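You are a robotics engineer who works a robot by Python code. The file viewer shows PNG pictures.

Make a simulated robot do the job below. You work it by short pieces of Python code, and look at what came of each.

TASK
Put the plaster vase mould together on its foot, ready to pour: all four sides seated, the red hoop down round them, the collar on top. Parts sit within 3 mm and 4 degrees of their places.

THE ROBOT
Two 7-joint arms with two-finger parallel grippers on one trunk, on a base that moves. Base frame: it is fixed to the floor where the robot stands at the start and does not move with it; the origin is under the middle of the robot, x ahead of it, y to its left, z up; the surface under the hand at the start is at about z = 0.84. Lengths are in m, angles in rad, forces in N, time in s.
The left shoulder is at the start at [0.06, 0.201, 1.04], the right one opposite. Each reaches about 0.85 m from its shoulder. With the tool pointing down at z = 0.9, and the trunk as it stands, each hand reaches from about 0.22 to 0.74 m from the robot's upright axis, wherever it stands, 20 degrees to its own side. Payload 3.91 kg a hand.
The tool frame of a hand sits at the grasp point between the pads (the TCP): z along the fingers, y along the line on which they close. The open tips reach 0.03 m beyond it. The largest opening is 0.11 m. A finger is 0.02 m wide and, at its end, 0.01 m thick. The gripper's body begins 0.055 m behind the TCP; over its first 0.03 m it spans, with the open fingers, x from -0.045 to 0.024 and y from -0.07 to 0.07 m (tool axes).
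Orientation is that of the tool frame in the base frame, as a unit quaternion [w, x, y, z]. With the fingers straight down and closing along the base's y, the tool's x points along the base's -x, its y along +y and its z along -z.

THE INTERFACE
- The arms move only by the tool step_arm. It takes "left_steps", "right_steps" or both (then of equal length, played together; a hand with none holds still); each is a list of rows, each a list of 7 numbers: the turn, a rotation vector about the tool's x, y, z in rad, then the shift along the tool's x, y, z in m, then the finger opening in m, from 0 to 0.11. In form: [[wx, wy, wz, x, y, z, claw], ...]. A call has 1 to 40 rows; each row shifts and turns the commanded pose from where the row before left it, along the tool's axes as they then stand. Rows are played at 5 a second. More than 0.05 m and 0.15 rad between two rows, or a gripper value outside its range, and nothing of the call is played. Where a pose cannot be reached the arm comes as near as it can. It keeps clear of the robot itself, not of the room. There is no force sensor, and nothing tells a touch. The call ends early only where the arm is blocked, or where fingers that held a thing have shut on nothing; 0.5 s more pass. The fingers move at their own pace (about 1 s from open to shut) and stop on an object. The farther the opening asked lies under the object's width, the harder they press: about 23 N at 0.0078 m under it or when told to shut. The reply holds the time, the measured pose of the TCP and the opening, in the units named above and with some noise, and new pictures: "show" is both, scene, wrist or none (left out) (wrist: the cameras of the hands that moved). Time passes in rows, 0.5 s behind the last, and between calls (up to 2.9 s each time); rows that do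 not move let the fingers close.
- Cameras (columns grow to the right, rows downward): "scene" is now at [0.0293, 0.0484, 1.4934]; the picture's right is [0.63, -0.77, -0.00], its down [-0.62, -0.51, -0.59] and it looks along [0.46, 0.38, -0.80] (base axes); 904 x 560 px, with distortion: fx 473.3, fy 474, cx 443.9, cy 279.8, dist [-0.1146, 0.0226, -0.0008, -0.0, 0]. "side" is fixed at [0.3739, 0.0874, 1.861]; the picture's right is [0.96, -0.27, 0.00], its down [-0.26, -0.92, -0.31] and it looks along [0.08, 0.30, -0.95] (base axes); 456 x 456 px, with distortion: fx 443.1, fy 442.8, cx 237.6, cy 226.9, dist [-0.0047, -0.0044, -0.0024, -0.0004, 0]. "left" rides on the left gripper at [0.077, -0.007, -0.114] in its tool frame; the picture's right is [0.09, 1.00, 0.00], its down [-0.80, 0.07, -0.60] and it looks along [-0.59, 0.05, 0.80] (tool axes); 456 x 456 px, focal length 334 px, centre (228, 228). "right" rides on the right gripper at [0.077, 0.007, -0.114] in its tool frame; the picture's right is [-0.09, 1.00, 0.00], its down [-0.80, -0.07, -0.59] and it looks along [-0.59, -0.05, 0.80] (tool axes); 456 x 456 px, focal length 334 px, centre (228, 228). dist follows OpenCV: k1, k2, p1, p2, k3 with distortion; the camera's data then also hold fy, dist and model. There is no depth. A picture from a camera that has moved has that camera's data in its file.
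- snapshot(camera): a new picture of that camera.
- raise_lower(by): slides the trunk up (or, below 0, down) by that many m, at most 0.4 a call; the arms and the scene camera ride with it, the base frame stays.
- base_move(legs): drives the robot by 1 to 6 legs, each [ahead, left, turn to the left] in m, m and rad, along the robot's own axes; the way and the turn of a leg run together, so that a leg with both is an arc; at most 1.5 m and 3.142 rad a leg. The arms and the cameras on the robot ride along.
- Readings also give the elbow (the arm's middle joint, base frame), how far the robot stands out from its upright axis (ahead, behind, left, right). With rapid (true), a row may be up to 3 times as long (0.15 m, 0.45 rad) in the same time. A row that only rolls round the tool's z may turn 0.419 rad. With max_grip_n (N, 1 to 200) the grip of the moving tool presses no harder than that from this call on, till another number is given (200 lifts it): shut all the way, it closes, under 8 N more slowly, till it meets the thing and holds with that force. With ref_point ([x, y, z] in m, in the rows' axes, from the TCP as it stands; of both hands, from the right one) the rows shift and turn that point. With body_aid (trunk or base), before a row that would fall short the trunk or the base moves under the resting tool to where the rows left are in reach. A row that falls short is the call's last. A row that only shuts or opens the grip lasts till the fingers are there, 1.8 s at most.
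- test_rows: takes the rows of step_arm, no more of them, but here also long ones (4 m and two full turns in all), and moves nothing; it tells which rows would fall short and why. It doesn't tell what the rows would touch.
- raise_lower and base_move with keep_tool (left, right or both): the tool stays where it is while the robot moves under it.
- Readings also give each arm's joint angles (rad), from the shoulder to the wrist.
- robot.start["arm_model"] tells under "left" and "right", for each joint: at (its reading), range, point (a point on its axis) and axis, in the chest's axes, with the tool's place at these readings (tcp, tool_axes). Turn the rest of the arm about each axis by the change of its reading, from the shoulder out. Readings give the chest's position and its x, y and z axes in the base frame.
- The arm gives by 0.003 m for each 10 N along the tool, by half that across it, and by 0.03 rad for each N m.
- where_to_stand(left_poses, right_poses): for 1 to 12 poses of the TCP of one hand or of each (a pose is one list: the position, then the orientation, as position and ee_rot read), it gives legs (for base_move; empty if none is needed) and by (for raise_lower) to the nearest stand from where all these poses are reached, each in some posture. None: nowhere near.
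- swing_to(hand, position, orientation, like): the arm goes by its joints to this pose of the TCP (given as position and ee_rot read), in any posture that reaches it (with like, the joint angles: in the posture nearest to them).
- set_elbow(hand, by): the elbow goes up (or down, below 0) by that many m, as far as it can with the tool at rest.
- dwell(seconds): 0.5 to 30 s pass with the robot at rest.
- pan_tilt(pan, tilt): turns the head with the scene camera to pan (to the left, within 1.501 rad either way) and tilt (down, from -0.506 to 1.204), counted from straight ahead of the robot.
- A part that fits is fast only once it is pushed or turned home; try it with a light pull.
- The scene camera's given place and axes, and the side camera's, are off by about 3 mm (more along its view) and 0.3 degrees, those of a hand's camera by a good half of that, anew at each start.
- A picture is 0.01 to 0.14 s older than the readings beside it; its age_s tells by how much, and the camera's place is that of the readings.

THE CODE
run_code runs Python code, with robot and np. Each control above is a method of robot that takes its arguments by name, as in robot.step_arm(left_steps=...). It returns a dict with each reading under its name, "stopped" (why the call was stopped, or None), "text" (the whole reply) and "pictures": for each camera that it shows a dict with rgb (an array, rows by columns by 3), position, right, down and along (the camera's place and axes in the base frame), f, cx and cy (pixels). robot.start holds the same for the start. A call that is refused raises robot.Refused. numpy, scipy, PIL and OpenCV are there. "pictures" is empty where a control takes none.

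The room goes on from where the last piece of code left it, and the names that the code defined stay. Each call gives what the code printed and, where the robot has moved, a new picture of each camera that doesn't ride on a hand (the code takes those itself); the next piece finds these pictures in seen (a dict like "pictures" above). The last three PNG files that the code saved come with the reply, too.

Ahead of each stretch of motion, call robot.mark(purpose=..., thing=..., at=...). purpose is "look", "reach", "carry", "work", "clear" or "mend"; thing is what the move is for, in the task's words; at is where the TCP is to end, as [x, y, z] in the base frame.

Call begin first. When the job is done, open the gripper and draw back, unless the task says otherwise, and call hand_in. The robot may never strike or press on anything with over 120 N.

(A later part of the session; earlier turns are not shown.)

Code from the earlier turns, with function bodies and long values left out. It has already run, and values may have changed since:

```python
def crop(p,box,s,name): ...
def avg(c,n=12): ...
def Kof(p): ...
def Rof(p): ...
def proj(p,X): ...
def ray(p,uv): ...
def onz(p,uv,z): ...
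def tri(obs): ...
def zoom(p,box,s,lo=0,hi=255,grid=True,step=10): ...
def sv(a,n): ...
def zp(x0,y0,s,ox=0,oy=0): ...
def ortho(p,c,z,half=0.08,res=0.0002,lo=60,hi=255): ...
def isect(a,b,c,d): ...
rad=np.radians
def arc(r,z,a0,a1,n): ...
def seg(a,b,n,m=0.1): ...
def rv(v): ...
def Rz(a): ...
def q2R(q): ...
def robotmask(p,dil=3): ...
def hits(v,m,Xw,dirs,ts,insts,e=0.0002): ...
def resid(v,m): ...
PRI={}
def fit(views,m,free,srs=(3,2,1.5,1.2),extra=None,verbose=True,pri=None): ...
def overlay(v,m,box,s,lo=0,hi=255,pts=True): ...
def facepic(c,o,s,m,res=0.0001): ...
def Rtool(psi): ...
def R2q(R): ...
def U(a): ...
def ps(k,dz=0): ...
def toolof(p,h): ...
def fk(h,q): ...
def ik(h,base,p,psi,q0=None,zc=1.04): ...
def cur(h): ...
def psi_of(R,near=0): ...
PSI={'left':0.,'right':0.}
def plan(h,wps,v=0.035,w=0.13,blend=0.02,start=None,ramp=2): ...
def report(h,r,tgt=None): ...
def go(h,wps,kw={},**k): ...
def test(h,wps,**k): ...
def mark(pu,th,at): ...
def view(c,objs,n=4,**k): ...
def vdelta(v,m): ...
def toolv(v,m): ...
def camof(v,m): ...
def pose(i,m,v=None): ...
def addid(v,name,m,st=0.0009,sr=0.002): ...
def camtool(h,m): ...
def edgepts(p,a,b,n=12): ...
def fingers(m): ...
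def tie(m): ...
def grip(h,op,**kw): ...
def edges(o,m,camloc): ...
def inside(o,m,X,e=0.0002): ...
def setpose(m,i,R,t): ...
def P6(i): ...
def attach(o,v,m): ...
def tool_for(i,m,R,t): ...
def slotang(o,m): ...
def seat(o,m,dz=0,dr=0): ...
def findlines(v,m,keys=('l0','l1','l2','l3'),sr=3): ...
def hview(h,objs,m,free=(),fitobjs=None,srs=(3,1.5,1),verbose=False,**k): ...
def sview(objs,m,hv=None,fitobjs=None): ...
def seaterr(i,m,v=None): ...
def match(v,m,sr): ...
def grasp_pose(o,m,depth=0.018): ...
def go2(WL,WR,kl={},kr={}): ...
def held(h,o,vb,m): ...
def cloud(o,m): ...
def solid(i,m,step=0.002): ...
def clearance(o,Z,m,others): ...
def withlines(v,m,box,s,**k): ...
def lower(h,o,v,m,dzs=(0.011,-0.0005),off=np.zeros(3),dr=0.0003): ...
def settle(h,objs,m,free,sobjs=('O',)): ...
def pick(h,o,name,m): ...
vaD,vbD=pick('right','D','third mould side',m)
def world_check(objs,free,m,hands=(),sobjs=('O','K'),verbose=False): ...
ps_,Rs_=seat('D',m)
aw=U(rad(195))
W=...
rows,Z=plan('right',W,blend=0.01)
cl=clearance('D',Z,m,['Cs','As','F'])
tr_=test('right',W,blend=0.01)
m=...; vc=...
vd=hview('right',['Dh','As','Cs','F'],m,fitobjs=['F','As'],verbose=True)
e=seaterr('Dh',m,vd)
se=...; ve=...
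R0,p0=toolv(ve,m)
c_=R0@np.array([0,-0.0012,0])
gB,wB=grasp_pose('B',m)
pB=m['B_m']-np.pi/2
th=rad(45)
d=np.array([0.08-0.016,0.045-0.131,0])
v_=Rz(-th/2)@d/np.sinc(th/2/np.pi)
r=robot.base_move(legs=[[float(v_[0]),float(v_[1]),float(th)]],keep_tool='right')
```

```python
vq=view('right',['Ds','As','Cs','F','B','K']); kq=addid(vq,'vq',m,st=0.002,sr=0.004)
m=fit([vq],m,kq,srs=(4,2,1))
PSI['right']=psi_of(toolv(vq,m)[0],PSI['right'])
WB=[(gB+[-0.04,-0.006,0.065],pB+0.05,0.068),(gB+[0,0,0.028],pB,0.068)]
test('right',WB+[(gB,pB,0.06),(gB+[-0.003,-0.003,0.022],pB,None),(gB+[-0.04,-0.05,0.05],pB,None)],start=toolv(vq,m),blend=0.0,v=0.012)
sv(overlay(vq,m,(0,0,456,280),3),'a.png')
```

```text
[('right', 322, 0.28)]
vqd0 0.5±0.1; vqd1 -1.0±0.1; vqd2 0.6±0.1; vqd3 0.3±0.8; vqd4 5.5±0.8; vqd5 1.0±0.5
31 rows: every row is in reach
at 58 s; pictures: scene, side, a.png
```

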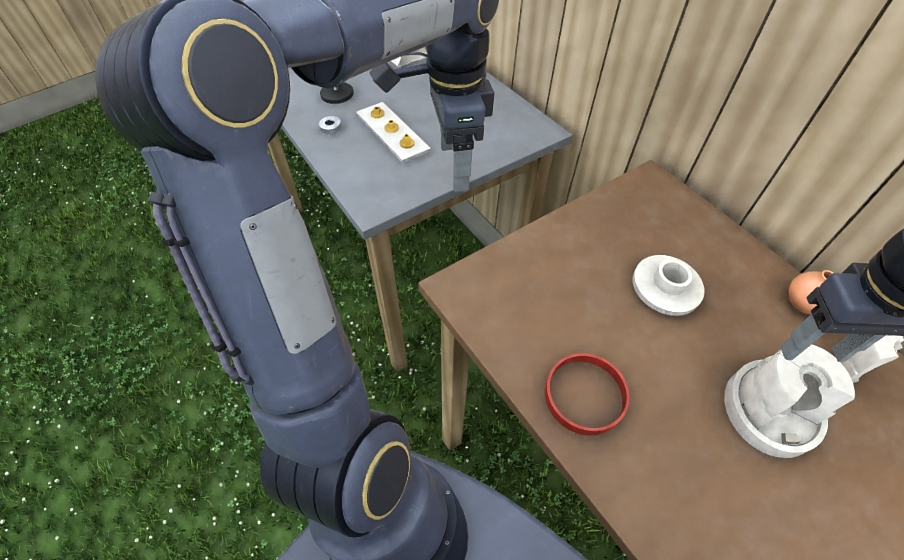

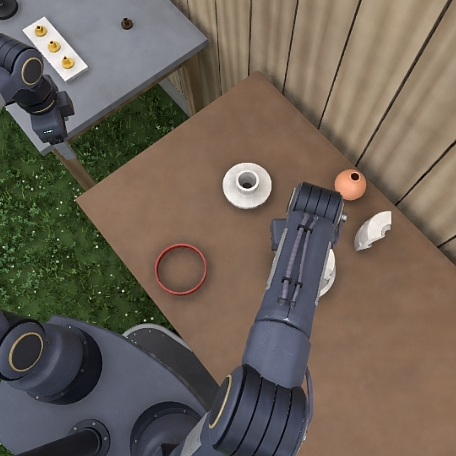

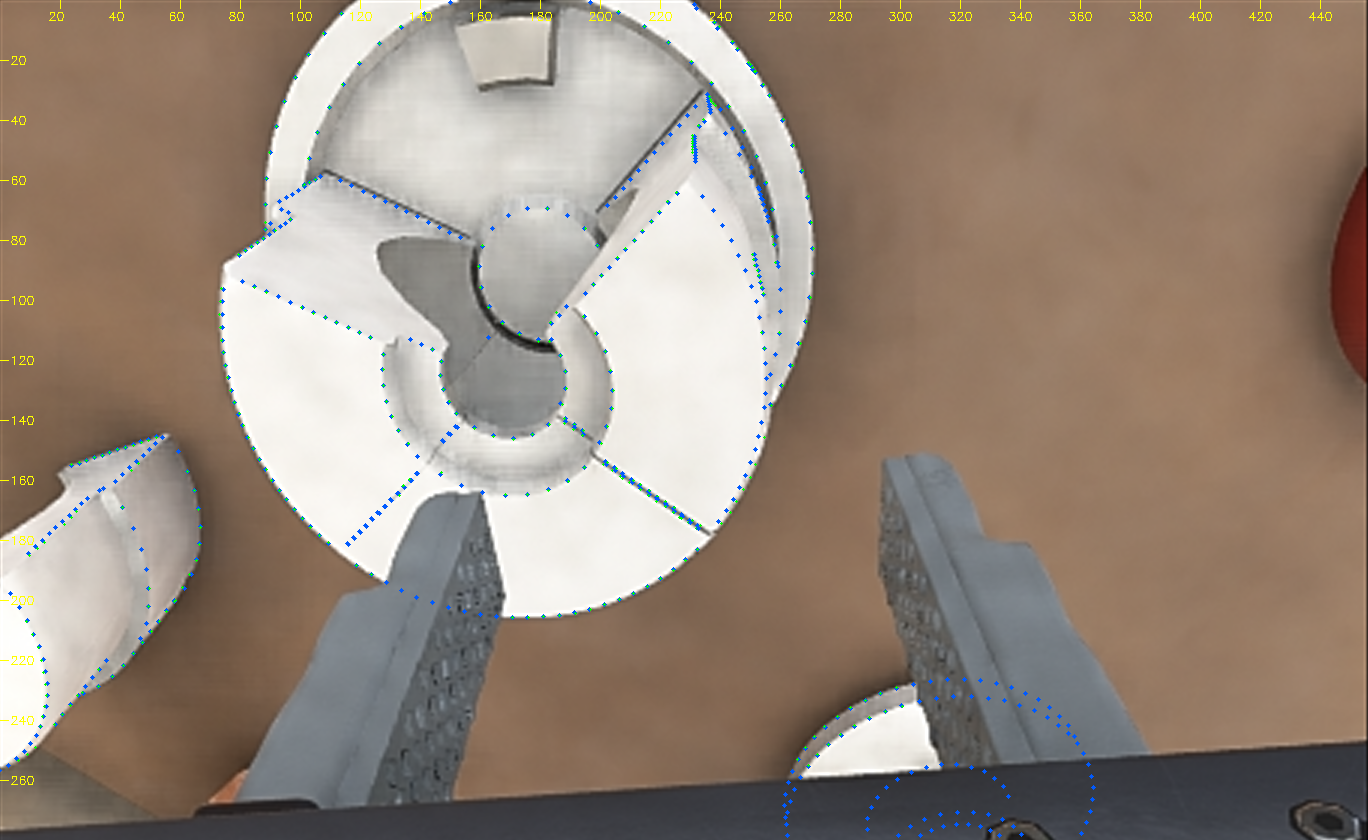

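```python
mark('reach','widest mould side',gB)
r=go('right',WB,start=toolv(vq,m),blend=0.01,v=0.03)
assert r['stopped'] is None
vaB,vbB=pick('right','B','widest mould side',m)
```

```text
right t 60.9 stopped None p [0.7619 0.3027 0.9696] read [0.7612, 0.302, 0.9667] psi 34.93 zaxis [ 0.0003 -0.0044] op 0.0676 q [-0.028, 1.201, -0.387, 0.304, 0.01, 1.623, -0.005] err mm [-1.3  1.8  2.2]
[('right', 92, 0.18)]
v34d0 -0.3±0.2; v34d1 0.0±0.1; v34d2 -1.0±0.2; v34d3 -0.3±1.4; v34d4 -2.8±1.8; v34d5 -0.1±3.0; B_m 124.13±0.22
to grasp in tool [-0.6905 -2.2965 29.2166]
right t 62.1 stopped None p [0.7634 0.3004 0.9387] read [0.7646, 0.3, 0.9383] psi 33.82 zaxis [0.     0.0014] op 0.0596 q [-0.024, 1.197, -0.384, 0.4, 0.012, 1.525, 0.009] err mm [-0.1 -0.7 -0.8]
[('right', 100, 0.25)]
v35d0 0.0±0.1; v35d1 0.9±0.1; v35d2 0.6±0.2; v35d3 0.0±1.1; v35d4 -4.0±1.7; v35d5 1.3±1.8
grasp error in tool [ 0.015  -0.1932 -0.1503]
right t 62.9 stopped None p [0.764  0.3002 0.9388] read [0.7637, 0.3001, 0.9384] psi 33.83 zaxis [-0.0004  0.0008] op 0.046 q [-0.024, 1.196, -0.386, 0.403, 0.012, 1.525, 0.009]
at 63 s; pictures: scene, side, a.png
```

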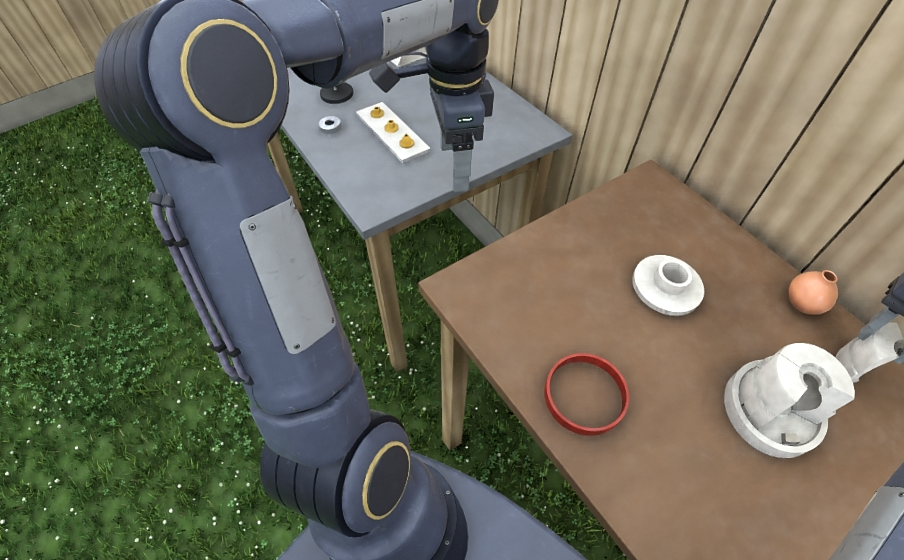

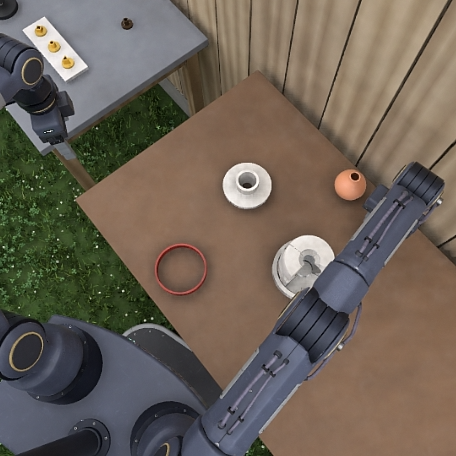

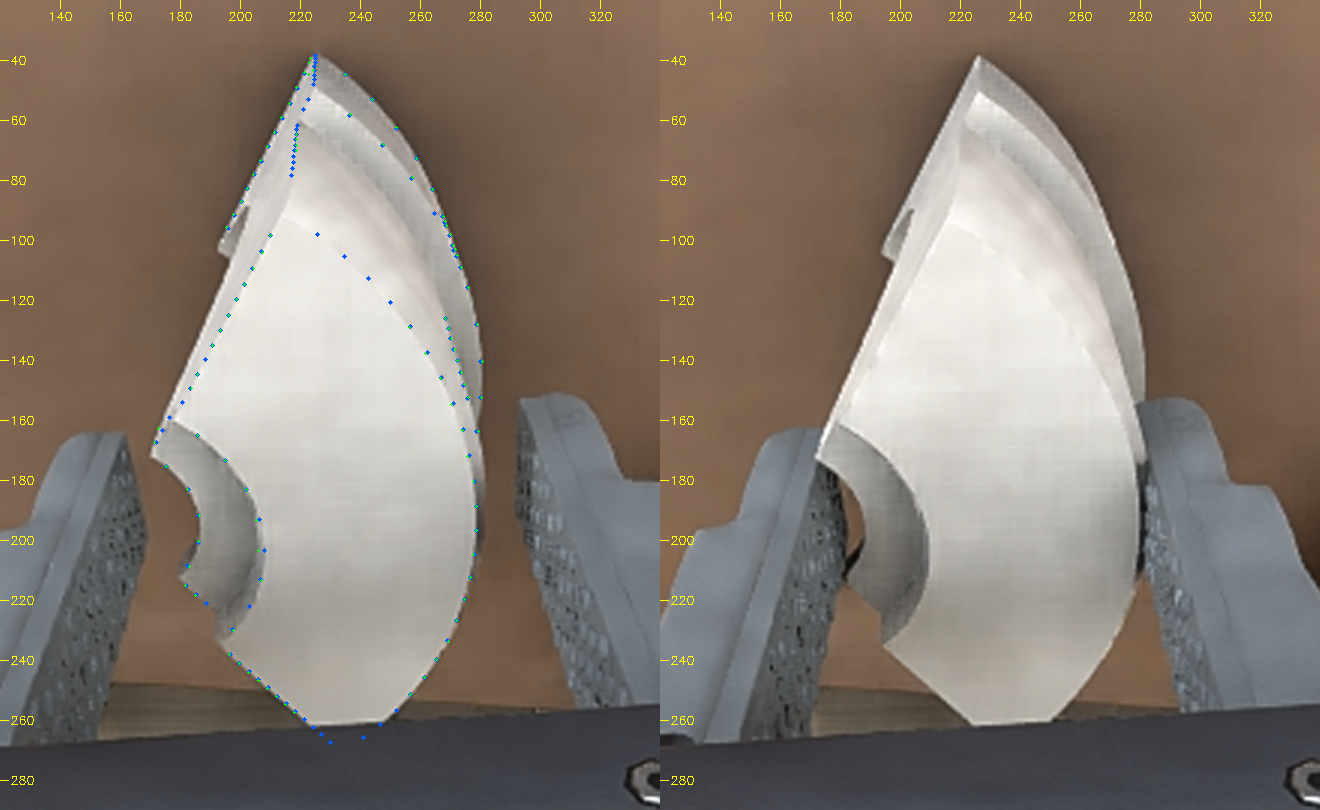

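```python
sq=sview(['Ds','As','Cs','F','O','K'],m)
for k in sq['ks']: PRI[k]=(0,PRI[k][1]*2.5)
m=fit([sq],m,sq['ks'],srs=(2,1),verbose=False); findlines(vq,m,keys=('l2','l3'))
fr=P6('As')+P6('Cs')+P6('Ds')
m=fit([sq,vq,ve,se],m,sq['ks']+kq+ve['ks']+se['ks']+fr,srs=(1.2,1),verbose=False)
for i in ('As','Cs','Ds'): seaterr(i,m)
vh=held('right','B',vbB,m)
R0,p0=cur('right'); ps_,Rs_=seat('B',m); aw=U(slotang('B',m))
W=[(p0+[-0.003,-0.003,0.022],R0,None),(p0+[-0.025,-0.05,0.05],None,None),(np.array([0.675,0.17,ps_[2]+0.035]),None,None),(ps_+0.06*aw+[0.008,0,0.026],Rs_,None),(ps_+0.035*aw+[0,0,0.021],Rs_,None),(ps_+0.010*aw+[0,0,0.018],Rs_,None)]
rows,Z=plan('right',W,blend=0.012); cl=clearance('B',Z,m,['Cs','As','Ds','F']); print(cl,np.degrees(Z[[0,-1],3]))
tr_=test('right',W,blend=0.012)
if 'every row' in tr_['text'] and cl.min()>4:
    mark('carry','widest mould side',ps_)
    r=go('right',W,blend=0.012)
    vc=hview('right',['Bh','Ds','As','Cs','F'],m,fitobjs=['F','Cs','As','Ds'],verbose=True); seaterr('Bh',m,vc)
    sc=sview(['Bh','Ds','As','Cs','F','O','K'],m,vc)
    for k in sc['ks']: PRI[k]=(0,PRI[k][1]*2.5)
    m=fit([sc],m,sc['ks'],srs=(1.5,1),verbose=False)
    sv(np.hstack([overlay(vc,m,(20,0,320,280),3.3),overlay(sc,m,(720,325,865,465),6.6)]),'a.png')
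```

```text
As off seat (radial, tangential, up) mm [-1.   0.3  0.9] deg [-0.27  0.33 -0.17]
Cs off seat (radial, tangential, up) mm [ 0.7 -0.2  0.3] deg [ 0.02  0.18 -0.56]
Ds off seat (radial, tangential, up) mm [ 0.9 -0.2  1.6] deg [ 0.25 -0.63 -0.18]
[('right', 75, 0.17)]
Bh_x 0.4±0.2; Bh_y -31.4±0.1; Bh_z -99.7±0.2; Bh_rx 0.04±0.08; Bh_ry 0.17±0.13; Bh_m 90.39±0.14
[66. 65. 64. 63. 62. 61. 60. 59. 59. 58. 58. 58. 58. 56. 54. 51. 49. 47. 44. 42. 40. 38. 35. 32. 29. 27. 24. 20. 19. 18. 21. 24. 27. 27. 26. 25. 25.
 24. 23. 23. 22. 20. 18. 17. 15. 13.  8.] [ 33.8312 171.9243]
23 rows: every row is in reach
right t 68.7 stopped None p [0.5813 0.2203 0.9789] read [0.5805, 0.2222, 0.9771] psi 171.79 zaxis [-0.0015  0.0051] op 0.046 q [-0.079, 0.513, 0.017, 1.583, -0.396, 1.108, -2.0] err mm [ 2.1 -2.2  1.6]
[('right', 172, 0.32)]
v37d0 2.1±0.1; v37d1 1.7±0.1; v37d2 -2.0±0.1; v37d3 -0.3±1.1; v37d4 6.6±0.8; v37d5 -2.1±2.0
Bh off seat (radial, tangential, up) mm [ 9.6  3.6 17.5] deg [-0.33  0.17 -0.26]
at 69 s; pictures: scene, side, a.png
```

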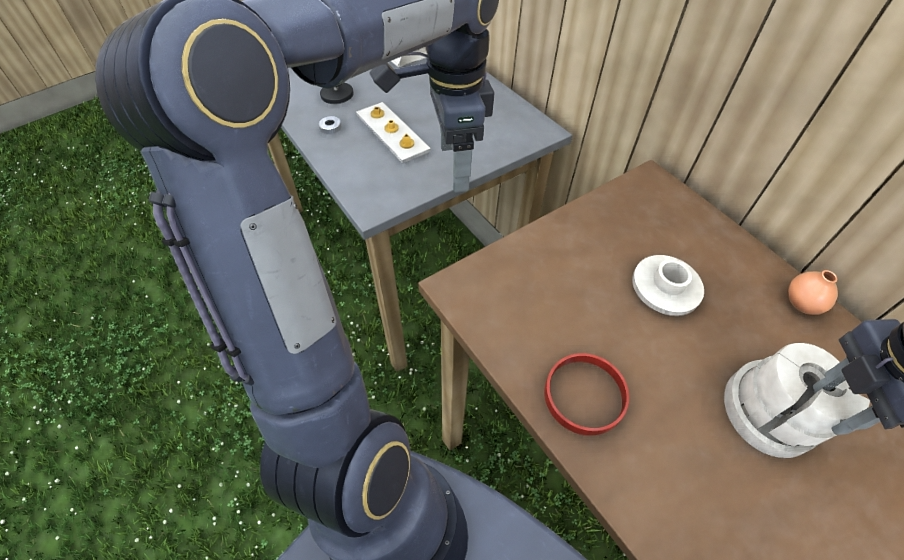

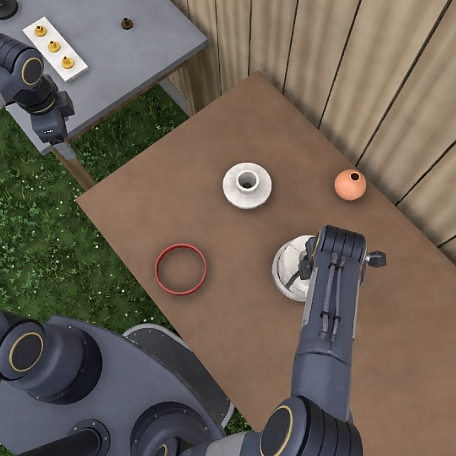

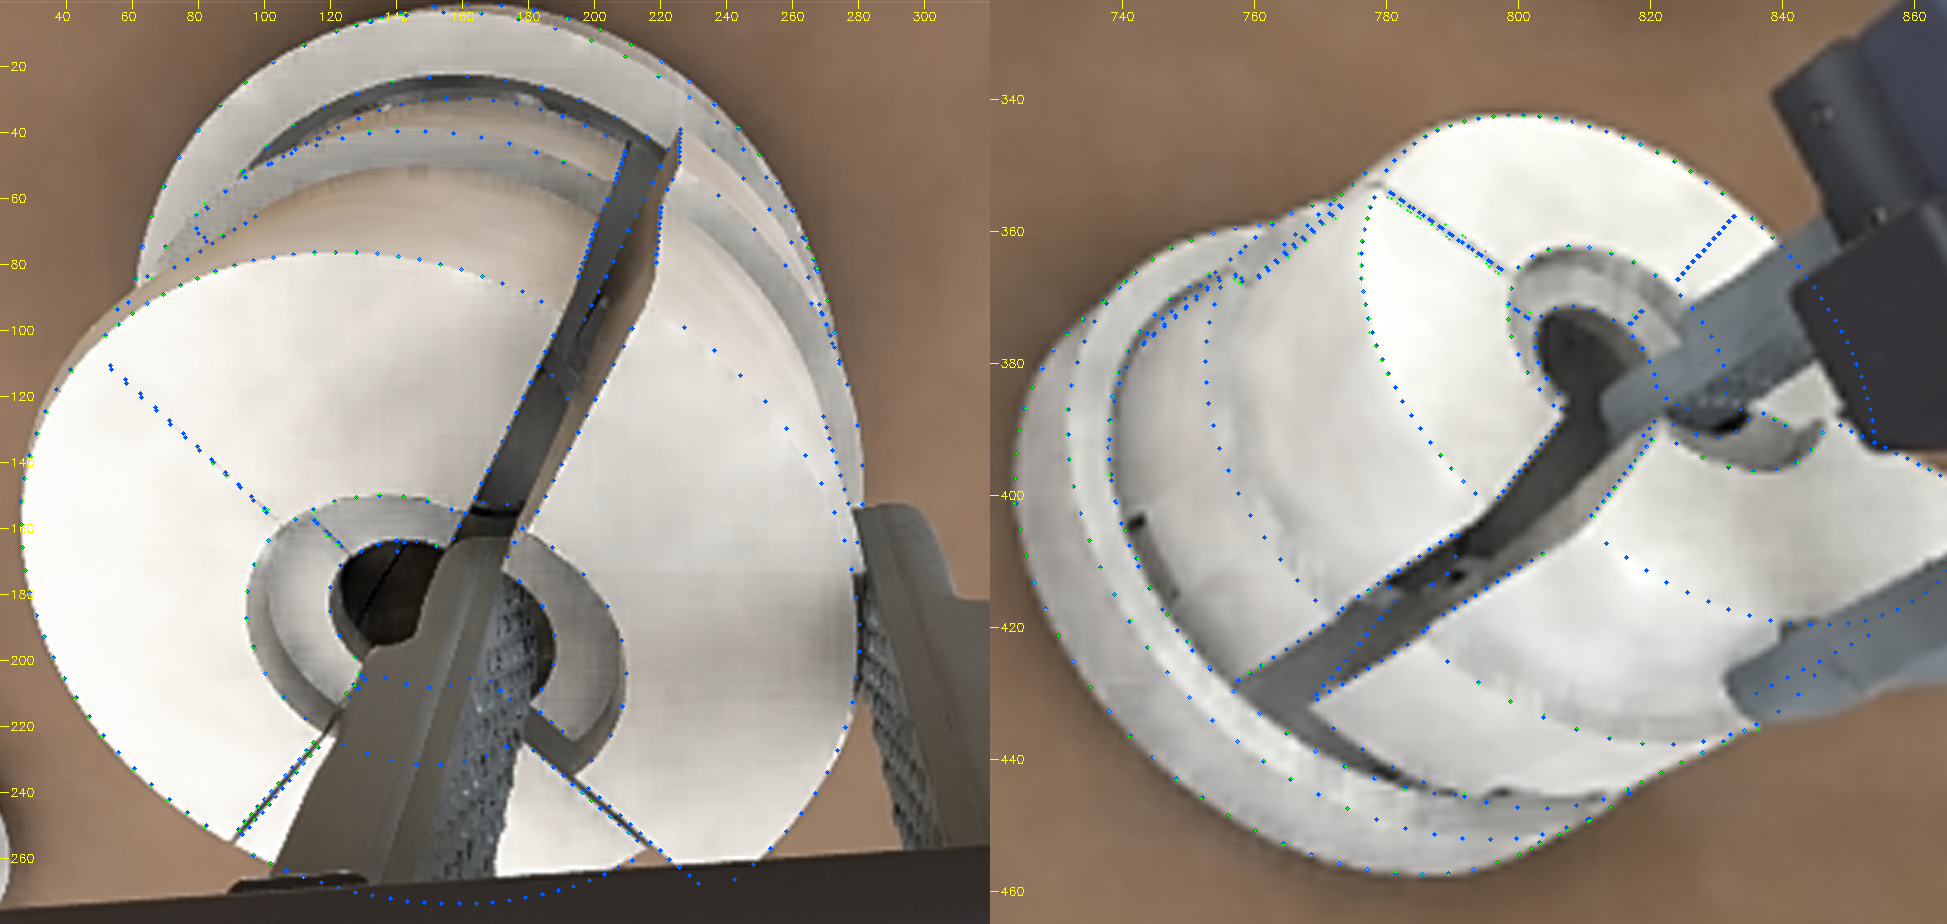

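```python
_match1=match
def match(v,m,sr):
    _match1(v,m,sr)
    for i in list(v['m']):
        if i[0] in 'ABCD' and len(i)>1:
            R,t=pose(i,m,v); q=camof(v,m); idx,uv,n,sil=v['m'][i]; X=edges(i[0],m,R.T@(q['position']-t))[0][idx]
            tang=np.c_[-X[:,1],X[:,0],0*X[:,0]]; tang/=np.linalg.norm(tang,axis=1)[:,None]
            Xw=(X*[.98,.98,1]+tang*np.sign(X[:,1:2])*0.003-[0,0,0.0025])@R.T+t; k=np.ones(len(idx),bool)
            for j in v['objs']:
                if j!=i and j[0] in 'ABCD':
                    Rj,tj=pose(j,m,v); k&=sil|~inside(j[0],m,(Xw-tj)@Rj,0)
            if k.sum(): v['m'][i]=(idx[k],uv[k],n[k],sil[k])
            else: del v['m'][i]
vc['fit']=vc['objs']; dc_=view('side',['Bh','Ds','As','Cs','F','O','K'],hv=vc)
pr={k:(m[k],0.0003 if k[-2]=='_' and k[-1]!='m' else 0.003) for k in P6('Bh')}
for i in ('As','Cs','Ds'): pr[i+'_rx']=pr[i+'_ry']=(0,0.004); pr[i+'_z']=(0.0209,0.0004)
m=fit([sq,vq,vc,sc,vh],m,sq['ks']+kq+vc['ks']+sc['ks']+fr+P6('Bh'),srs=(1.5,1),pri=pr)
for i in ('As','Cs','Ds'): seaterr(i,m)
seaterr('Bh',m,vc)
sv(np.hstack([overlay(vc,m,(20,0,320,280),3.3),overlay(sc,m,(720,325,865,465),6.6)]),'a.png')
```

```text
[('scene', 568, 0.11), ('right', 297, 0.19), ('right', 197, 0.19), ('scene', 493, 0.1), ('right', 75, 0.18)]
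s36d0 -0.6±0.7; s36d1 -0.9±0.7; s36d2 -0.5±0.7; s36d3 0.8±0.8; s36d4 -0.4±1.1; s36d5 -0.4±0.6; vqd0 0.0±0.2; vqd1 -1.3±0.2; vqd2 0.2±0.2; vqd3 1.7±1.0; vqd4 2.8±1.2; vqd5 2.0±0.5; v37d0 1.8±0.2; v37d1 1.3±0.2; v37d2 -1.6±0.2; v37d3 2.5±1.4; v37d4 4.0±1.6; v37d5 -0.9±2.5; s38d0 -0.6±0.8; s38d1 -1.0±0.7; s38d2 -0.6±0.7; s38d3 1.1±0.9; s38d4 -0.3±1.1; s38d5 -0.7±0.6; As_x 583.9±0.2; As_y 264.1±0.2; As_z 21.0±0.2; As_rx -0.15±0.14; As_ry -0.20±0.14; As_m -8.37±0.24; Cs_x 583.7±0.2; Cs_y 264.3±0.3; Cs_z 21.1±0.2; Cs_rx 0.03±0.17; Cs_ry 0.02±0.19; Cs_m 74.49±0.36; Ds_x 584.0±0.3; Ds_y 264.6±0.3; Ds_z 21.3±0.2; Ds_rx 0.15±0.16; Ds_ry 0.18±0.17; Ds_m 166.51±0.19; Bh_x 0.3±0.1; Bh_y -31.4±0.1; Bh_z -99.6±0.1; Bh_rx 0.04±0.06; Bh_ry 0.18±0.09; Bh_m 90.39±0.08
As off seat (radial, tangential, up) mm [-0.5  0.5  1.3] deg [-0.12 -0.22  0.3 ]
Cs off seat (radial, tangential, up) mm [0.4 0.2 1.2] deg [ 0.03 -0.03 -0.79]
Ds off seat (radial, tangential, up) mm [ 0.6 -0.6  1.5] deg [-0.1  -0.21  0.25]
Bh off seat (radial, tangential, up) mm [ 9.8  3.6 18. ] deg [-0.18  0.34 -0.19]
at 69 s; pictures: a.png
```

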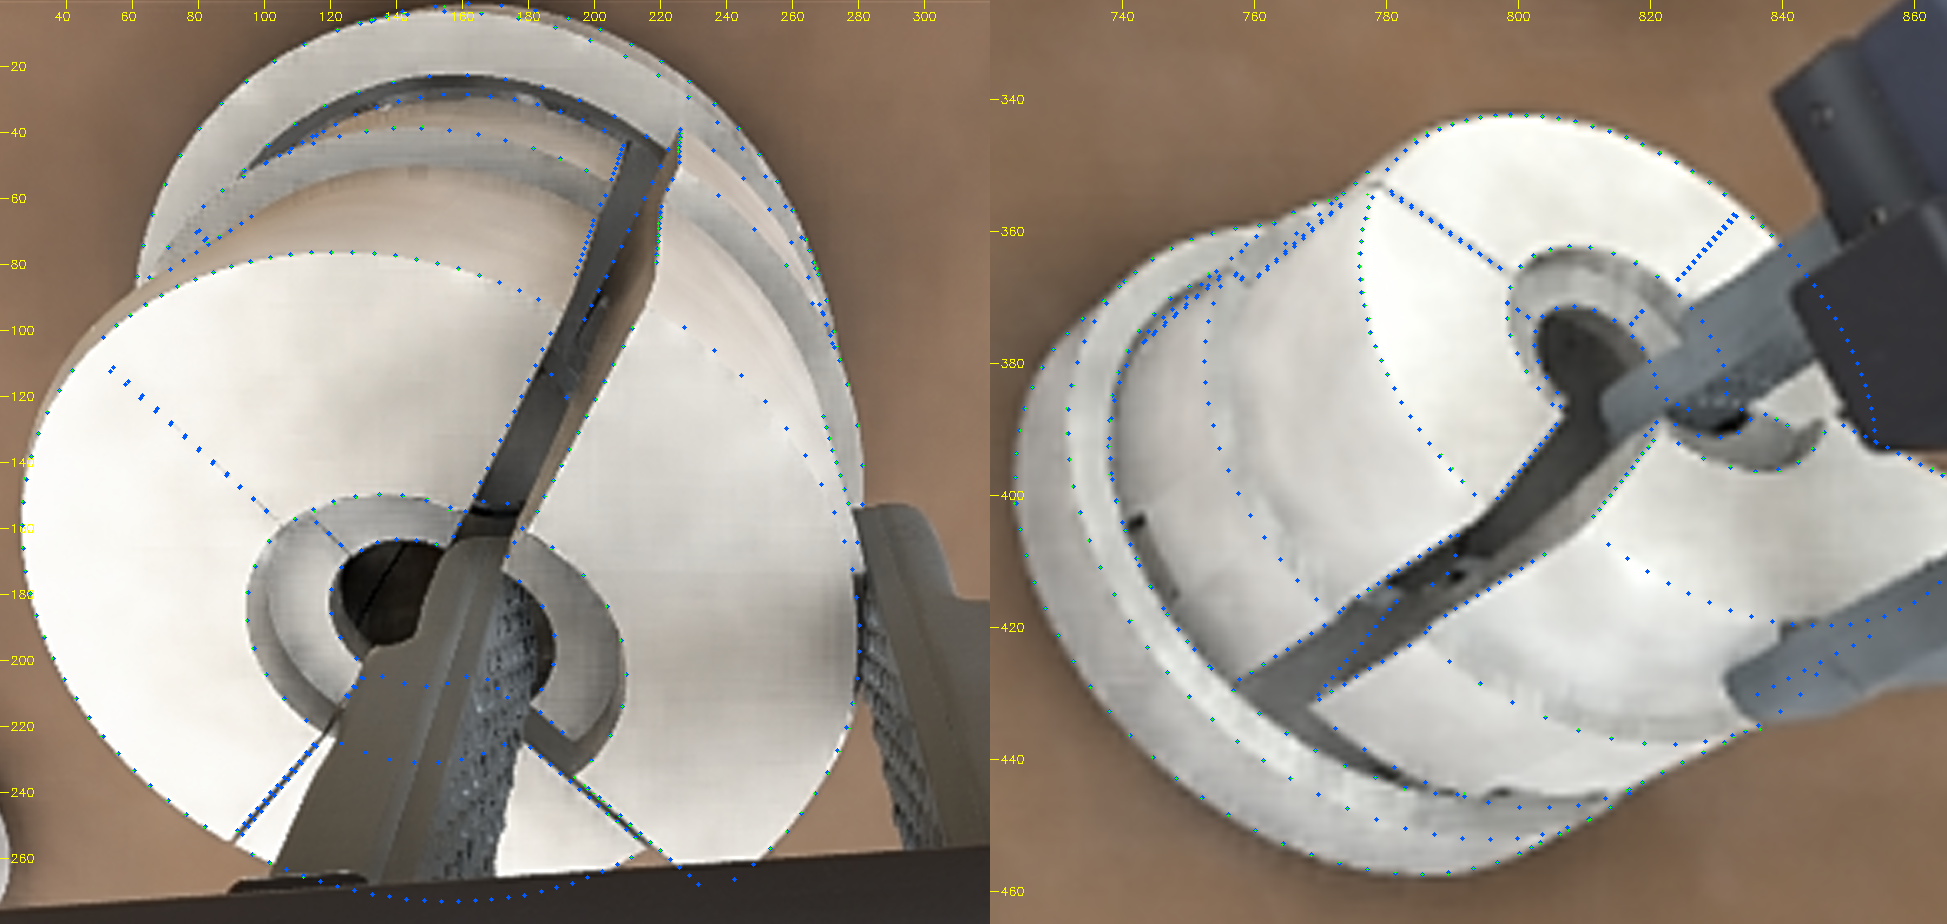

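```python
off=np.array([-0.0003,0.0002,0])
a,Ra=seat('B',m,0.0145,0.004); b,Rb=seat('B',m,0.011,0.0008)
r=go('right',[(a+off,Ra,None),(b+off,Rb,None)],start=toolv(vc,m),v=0.004,blend=0.001,ramp=1)
OB=['Bh','Ds','As','Cs','F']
vc2=hview('right',OB,m,fitobjs=OB[1:],verbose=True); e=seaterr('Bh',m,vc2); vd=vc2
if np.abs(e[:2]).max()<0.002:
    r=lower('right','B',vc2,m,dzs=(0.008,0.0),dr=0.0002,off=off)
    vd=hview('right',OB,m,fitobjs=OB[1:],verbose=True); e=seaterr('Bh',m,vd)
def sv2(objs,m,hv=None):
    s=sview(objs,m,hv)
    for k,k0 in zip(s['ks'],sc['ks']): m[k]=m[k0]; PRI[k]=(m[k0],PRI[k][1]*1.5)
    m.update(fit([s],m,s['ks'],srs=(1.5,1),verbose=False)); return s
sd_=sv2(OB+['O','K'],m,vd)
sv(np.hstack([overlay(vd,m,(20,0,320,280),3.3),overlay(sd_,m,(720,325,865,465),6.6)]),'a.png')
```

```text
right t 70.1 stopped None p [0.5783 0.2313 0.9688] read [0.5785, 0.2327, 0.9694] psi 172.24 zaxis [-0.0015  0.006 ] op 0.046 q [-0.089, 0.543, 0.021, 1.576, -0.401, 1.094, -1.986] err mm [-1.8 -0.5 -1.4]
[('right', 108, 0.2)]
v39d0 1.7±0.1; v39d1 0.4±0.1; v39d2 0.6±0.1; v39d3 1.2±1.2; v39d4 3.7±0.9; v39d5 -0.6±3.0
Bh off seat (radial, tangential, up) mm [ 0.2 -0.6 10.1] deg [-0.16  0.32  0.28]
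right t 71.3 stopped None p [0.5794 0.2331 0.9617] read [0.5781, 0.2325, 0.9609] psi 171.86 zaxis [ 0.0016 -0.0028] op 0.046 q [-0.091, 0.559, 0.014, 1.581, -0.412, 1.075, -1.97] err mm [-0.8  0.7  2.5]
[('right', 112, 0.21)]
v40d0 1.0±0.1; v40d1 -0.6±0.1; v40d2 -1.1±0.1; v40d3 2.6±1.1; v40d4 3.9±0.8; v40d5 -0.4±3.0
Bh off seat (radial, tangential, up) mm [ 0.  -0.1  1.4] deg [ 0.05 -0.07 -0.09]
at 71 s; pictures: scene, side, a.png
```

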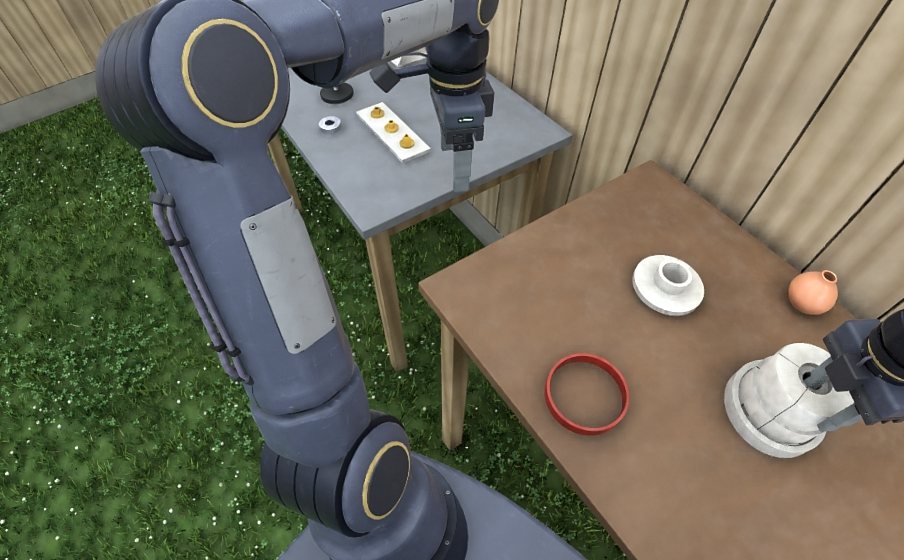

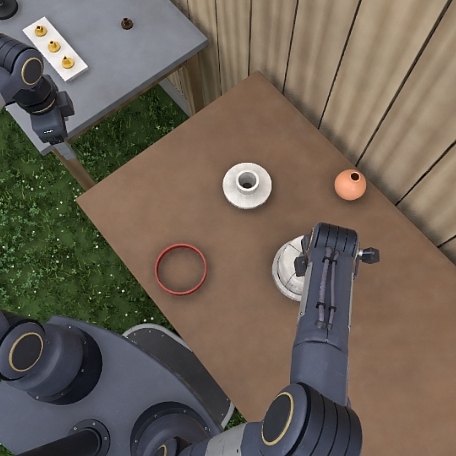

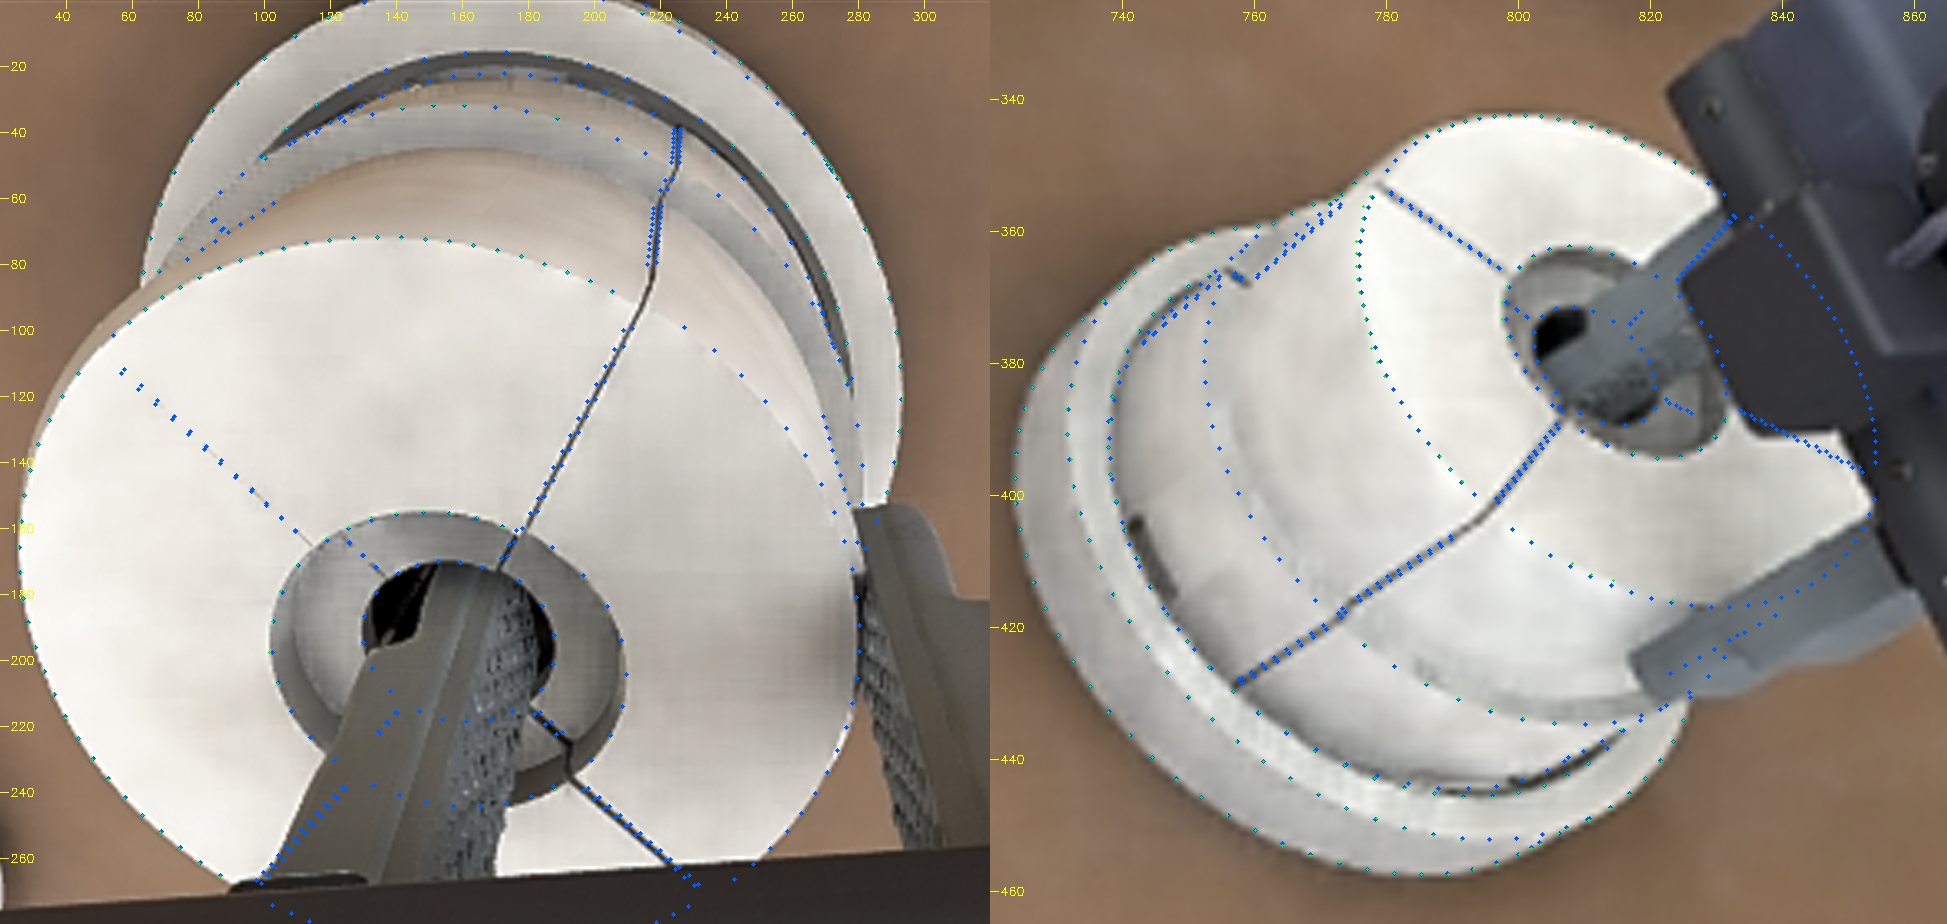

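```python
mark('clear','widest mould side',cur('right')[1]+[0,0,0.05])
r=grip('right',0.053)
R,t=pose('Bh',m,vd); setpose(m,'Bs',R,t); SD=['As','Bs','Cs','Ds']
ve=hview('right',SD+['F'],m,verbose=True)
R0,p0=toolv(ve,m); nc=R0.T@(np.array([m['F_x']-0.0003,m['F_y']+0.0003,m['zt']+0.1])-p0); print('neck centre in tool',nc*1000)
pO=rad(172); aO=pO+np.pi/2
gO=np.array([m['O_x'],m['O_y'],m['zt']+m['Oh']-0.0068+m['fz']])+0.0574*U(aO)
c_=R0@np.array([nc[0],nc[1]+r['right_opening']/2+0.0047,0]); print(c_)
WO=[(p0+c_+[0,0,0.008],R0,None),(p0+c_+[0,0,0.042],R0,0.053),(p0+[-0.03,0.005,0.055],pO,None),(np.array([0.42,0.265,1.0]),pO,None),(gO+[0.008,0,0.06],pO,0.03),(gO+[0,0,0.025],pO,0.03)]
test('right',WO+[(gO,pO,0.03)],start=(R0,p0),blend=0.006,ramp=3)
sv(overlay(ve,m,(20,0,320,280),3.3),'a.png')
```

```text
right t 72.2 stopped None p [0.5772 0.2311 0.9598] read [0.5776, 0.233, 0.9592] psi 171.88 zaxis [ 0.0016 -0.0032] op 0.0527 q [-0.091, 0.56, 0.014, 1.583, -0.412, 1.073, -1.97] 
[('right', 145, 0.29)]
v42d0 2.6±0.1; v42d1 1.1±0.1; v42d2 -0.4±0.1; v42d3 2.6±0.9; v42d4 4.3±0.8; v42d5 -0.9±3.0
neck centre in tool [ -0.243  -32.0496  19.6281]
[-0.0001  0.001  -0.    ]
15 rows: every row is in reach
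at 72 s; pictures: scene, side, a.png
```

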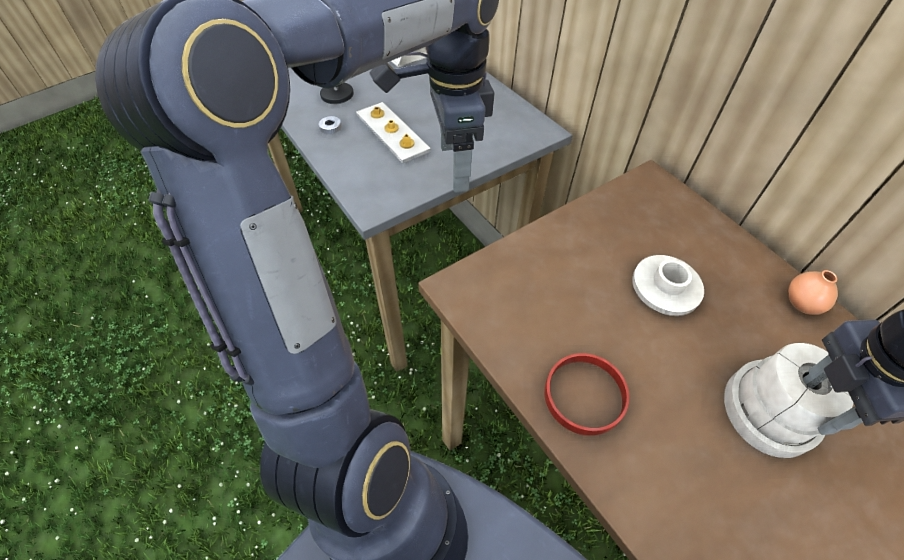

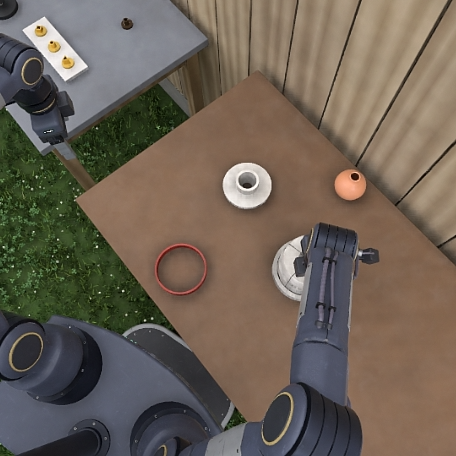

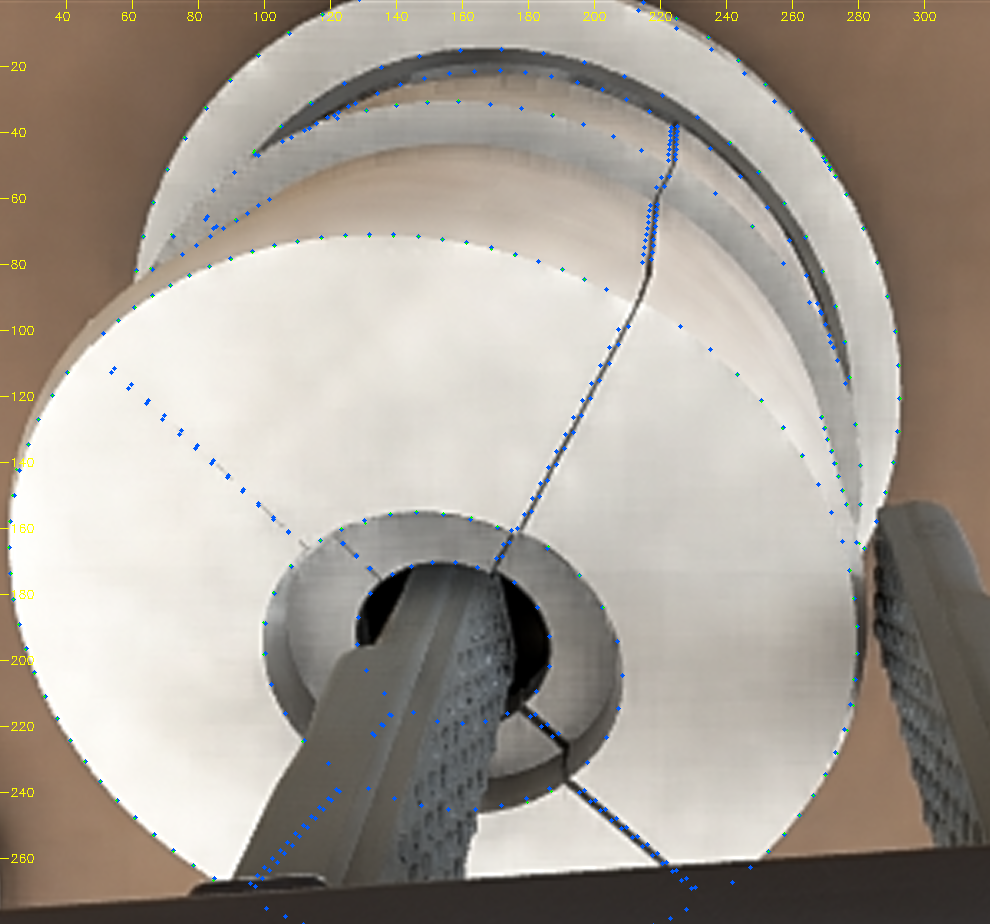

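```python
r=go('right',[(p0+c_*0.5+[0,0,0.04],R0,0.053)],start=(R0,p0),v=0.015,ramp=1)
mark('reach','red hoop',gO)
R1_,p1=cur('right')
r=go('right',[(p1+[-0.03,0.005,0.012],pO,None),(np.array([0.46,0.255,1.0]),pO,None),(gO+[0.008,0,0.06],pO,0.03),(gO+[0,0,0.025],pO,0.03)],blend=0.015)
vo=hview('right',['O'],m,verbose=True,srs=(4,2,1))
so=sv2(SD+['F','K'],m); do=view('side',SD+['F','K'])
fr=[k for i in SD for k in P6(i)]; pr={k:(m[k],0.01 if k[-1]=='m' else 0.001) for k in fr}
for i in SD: pr[i+'_rx']=pr[i+'_ry']=(0,0.006)
m=fit([so,do,ve],m,so['ks']+ve['ks']+fr+['F_x','F_y'],srs=(1.5,1),pri=pr,verbose=False); print(m['F_x'],m['F_y'])
for i in SD: seaterr(i,m)
sv(overlay(vo,m,(0,0,330,280),4),'a.png')
sv(np.hstack([overlay(do,m,(260,220,350,310),924/90)[:924],overlay(so,m,(720,325,865,465),6.6)[:924]]),'b.png')
```

```text
right t 73.4 stopped None p [0.5778 0.2345 1.0008] read [0.5771, 0.2331, 0.999] psi 171.82 zaxis [ 0.0013 -0.0038] op 0.0527 q [-0.112, 0.511, 0.031, 1.527, -0.396, 1.183, -1.981] err mm [-1.9  1.7  1.4]
right t 76.2 stopped None p [0.3016 0.2834 0.9054] read [0.302, 0.2835, 0.9043] psi 172.19 zaxis [ 0.0023 -0.0011] op 0.0322 q [-0.641, 0.66, 0.098, 2.004, -0.468, 0.777, -1.183] err mm [-0.5 -1.7 -0.3]
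[('right', 133, 0.29)]
v43d0 -0.3±0.2; v43d1 -1.2±0.1; v43d2 -0.6±0.3; v43d3 -0.0±2.3; v43d4 0.1±2.3; v43d5 0.1±2.9
0.5842209818420783 0.2636061515883991
As off seat (radial, tangential, up) mm [-0.2  0.8  1.5] deg [ 0.  -0.5  0.3]
Bs off seat (radial, tangential, up) mm [ 0.2 -0.2  1.3] deg [ 0.22 -0.27 -0.09]
Cs off seat (radial, tangential, up) mm [0.8 0.4 0.9] deg [-0.12 -0.01 -0.79]
Ds off seat (radial, tangential, up) mm [ 1.1 -0.6  1.6] deg [0.01 0.07 0.25]
at 76 s; pictures: scene, side, a.png, b.png
```

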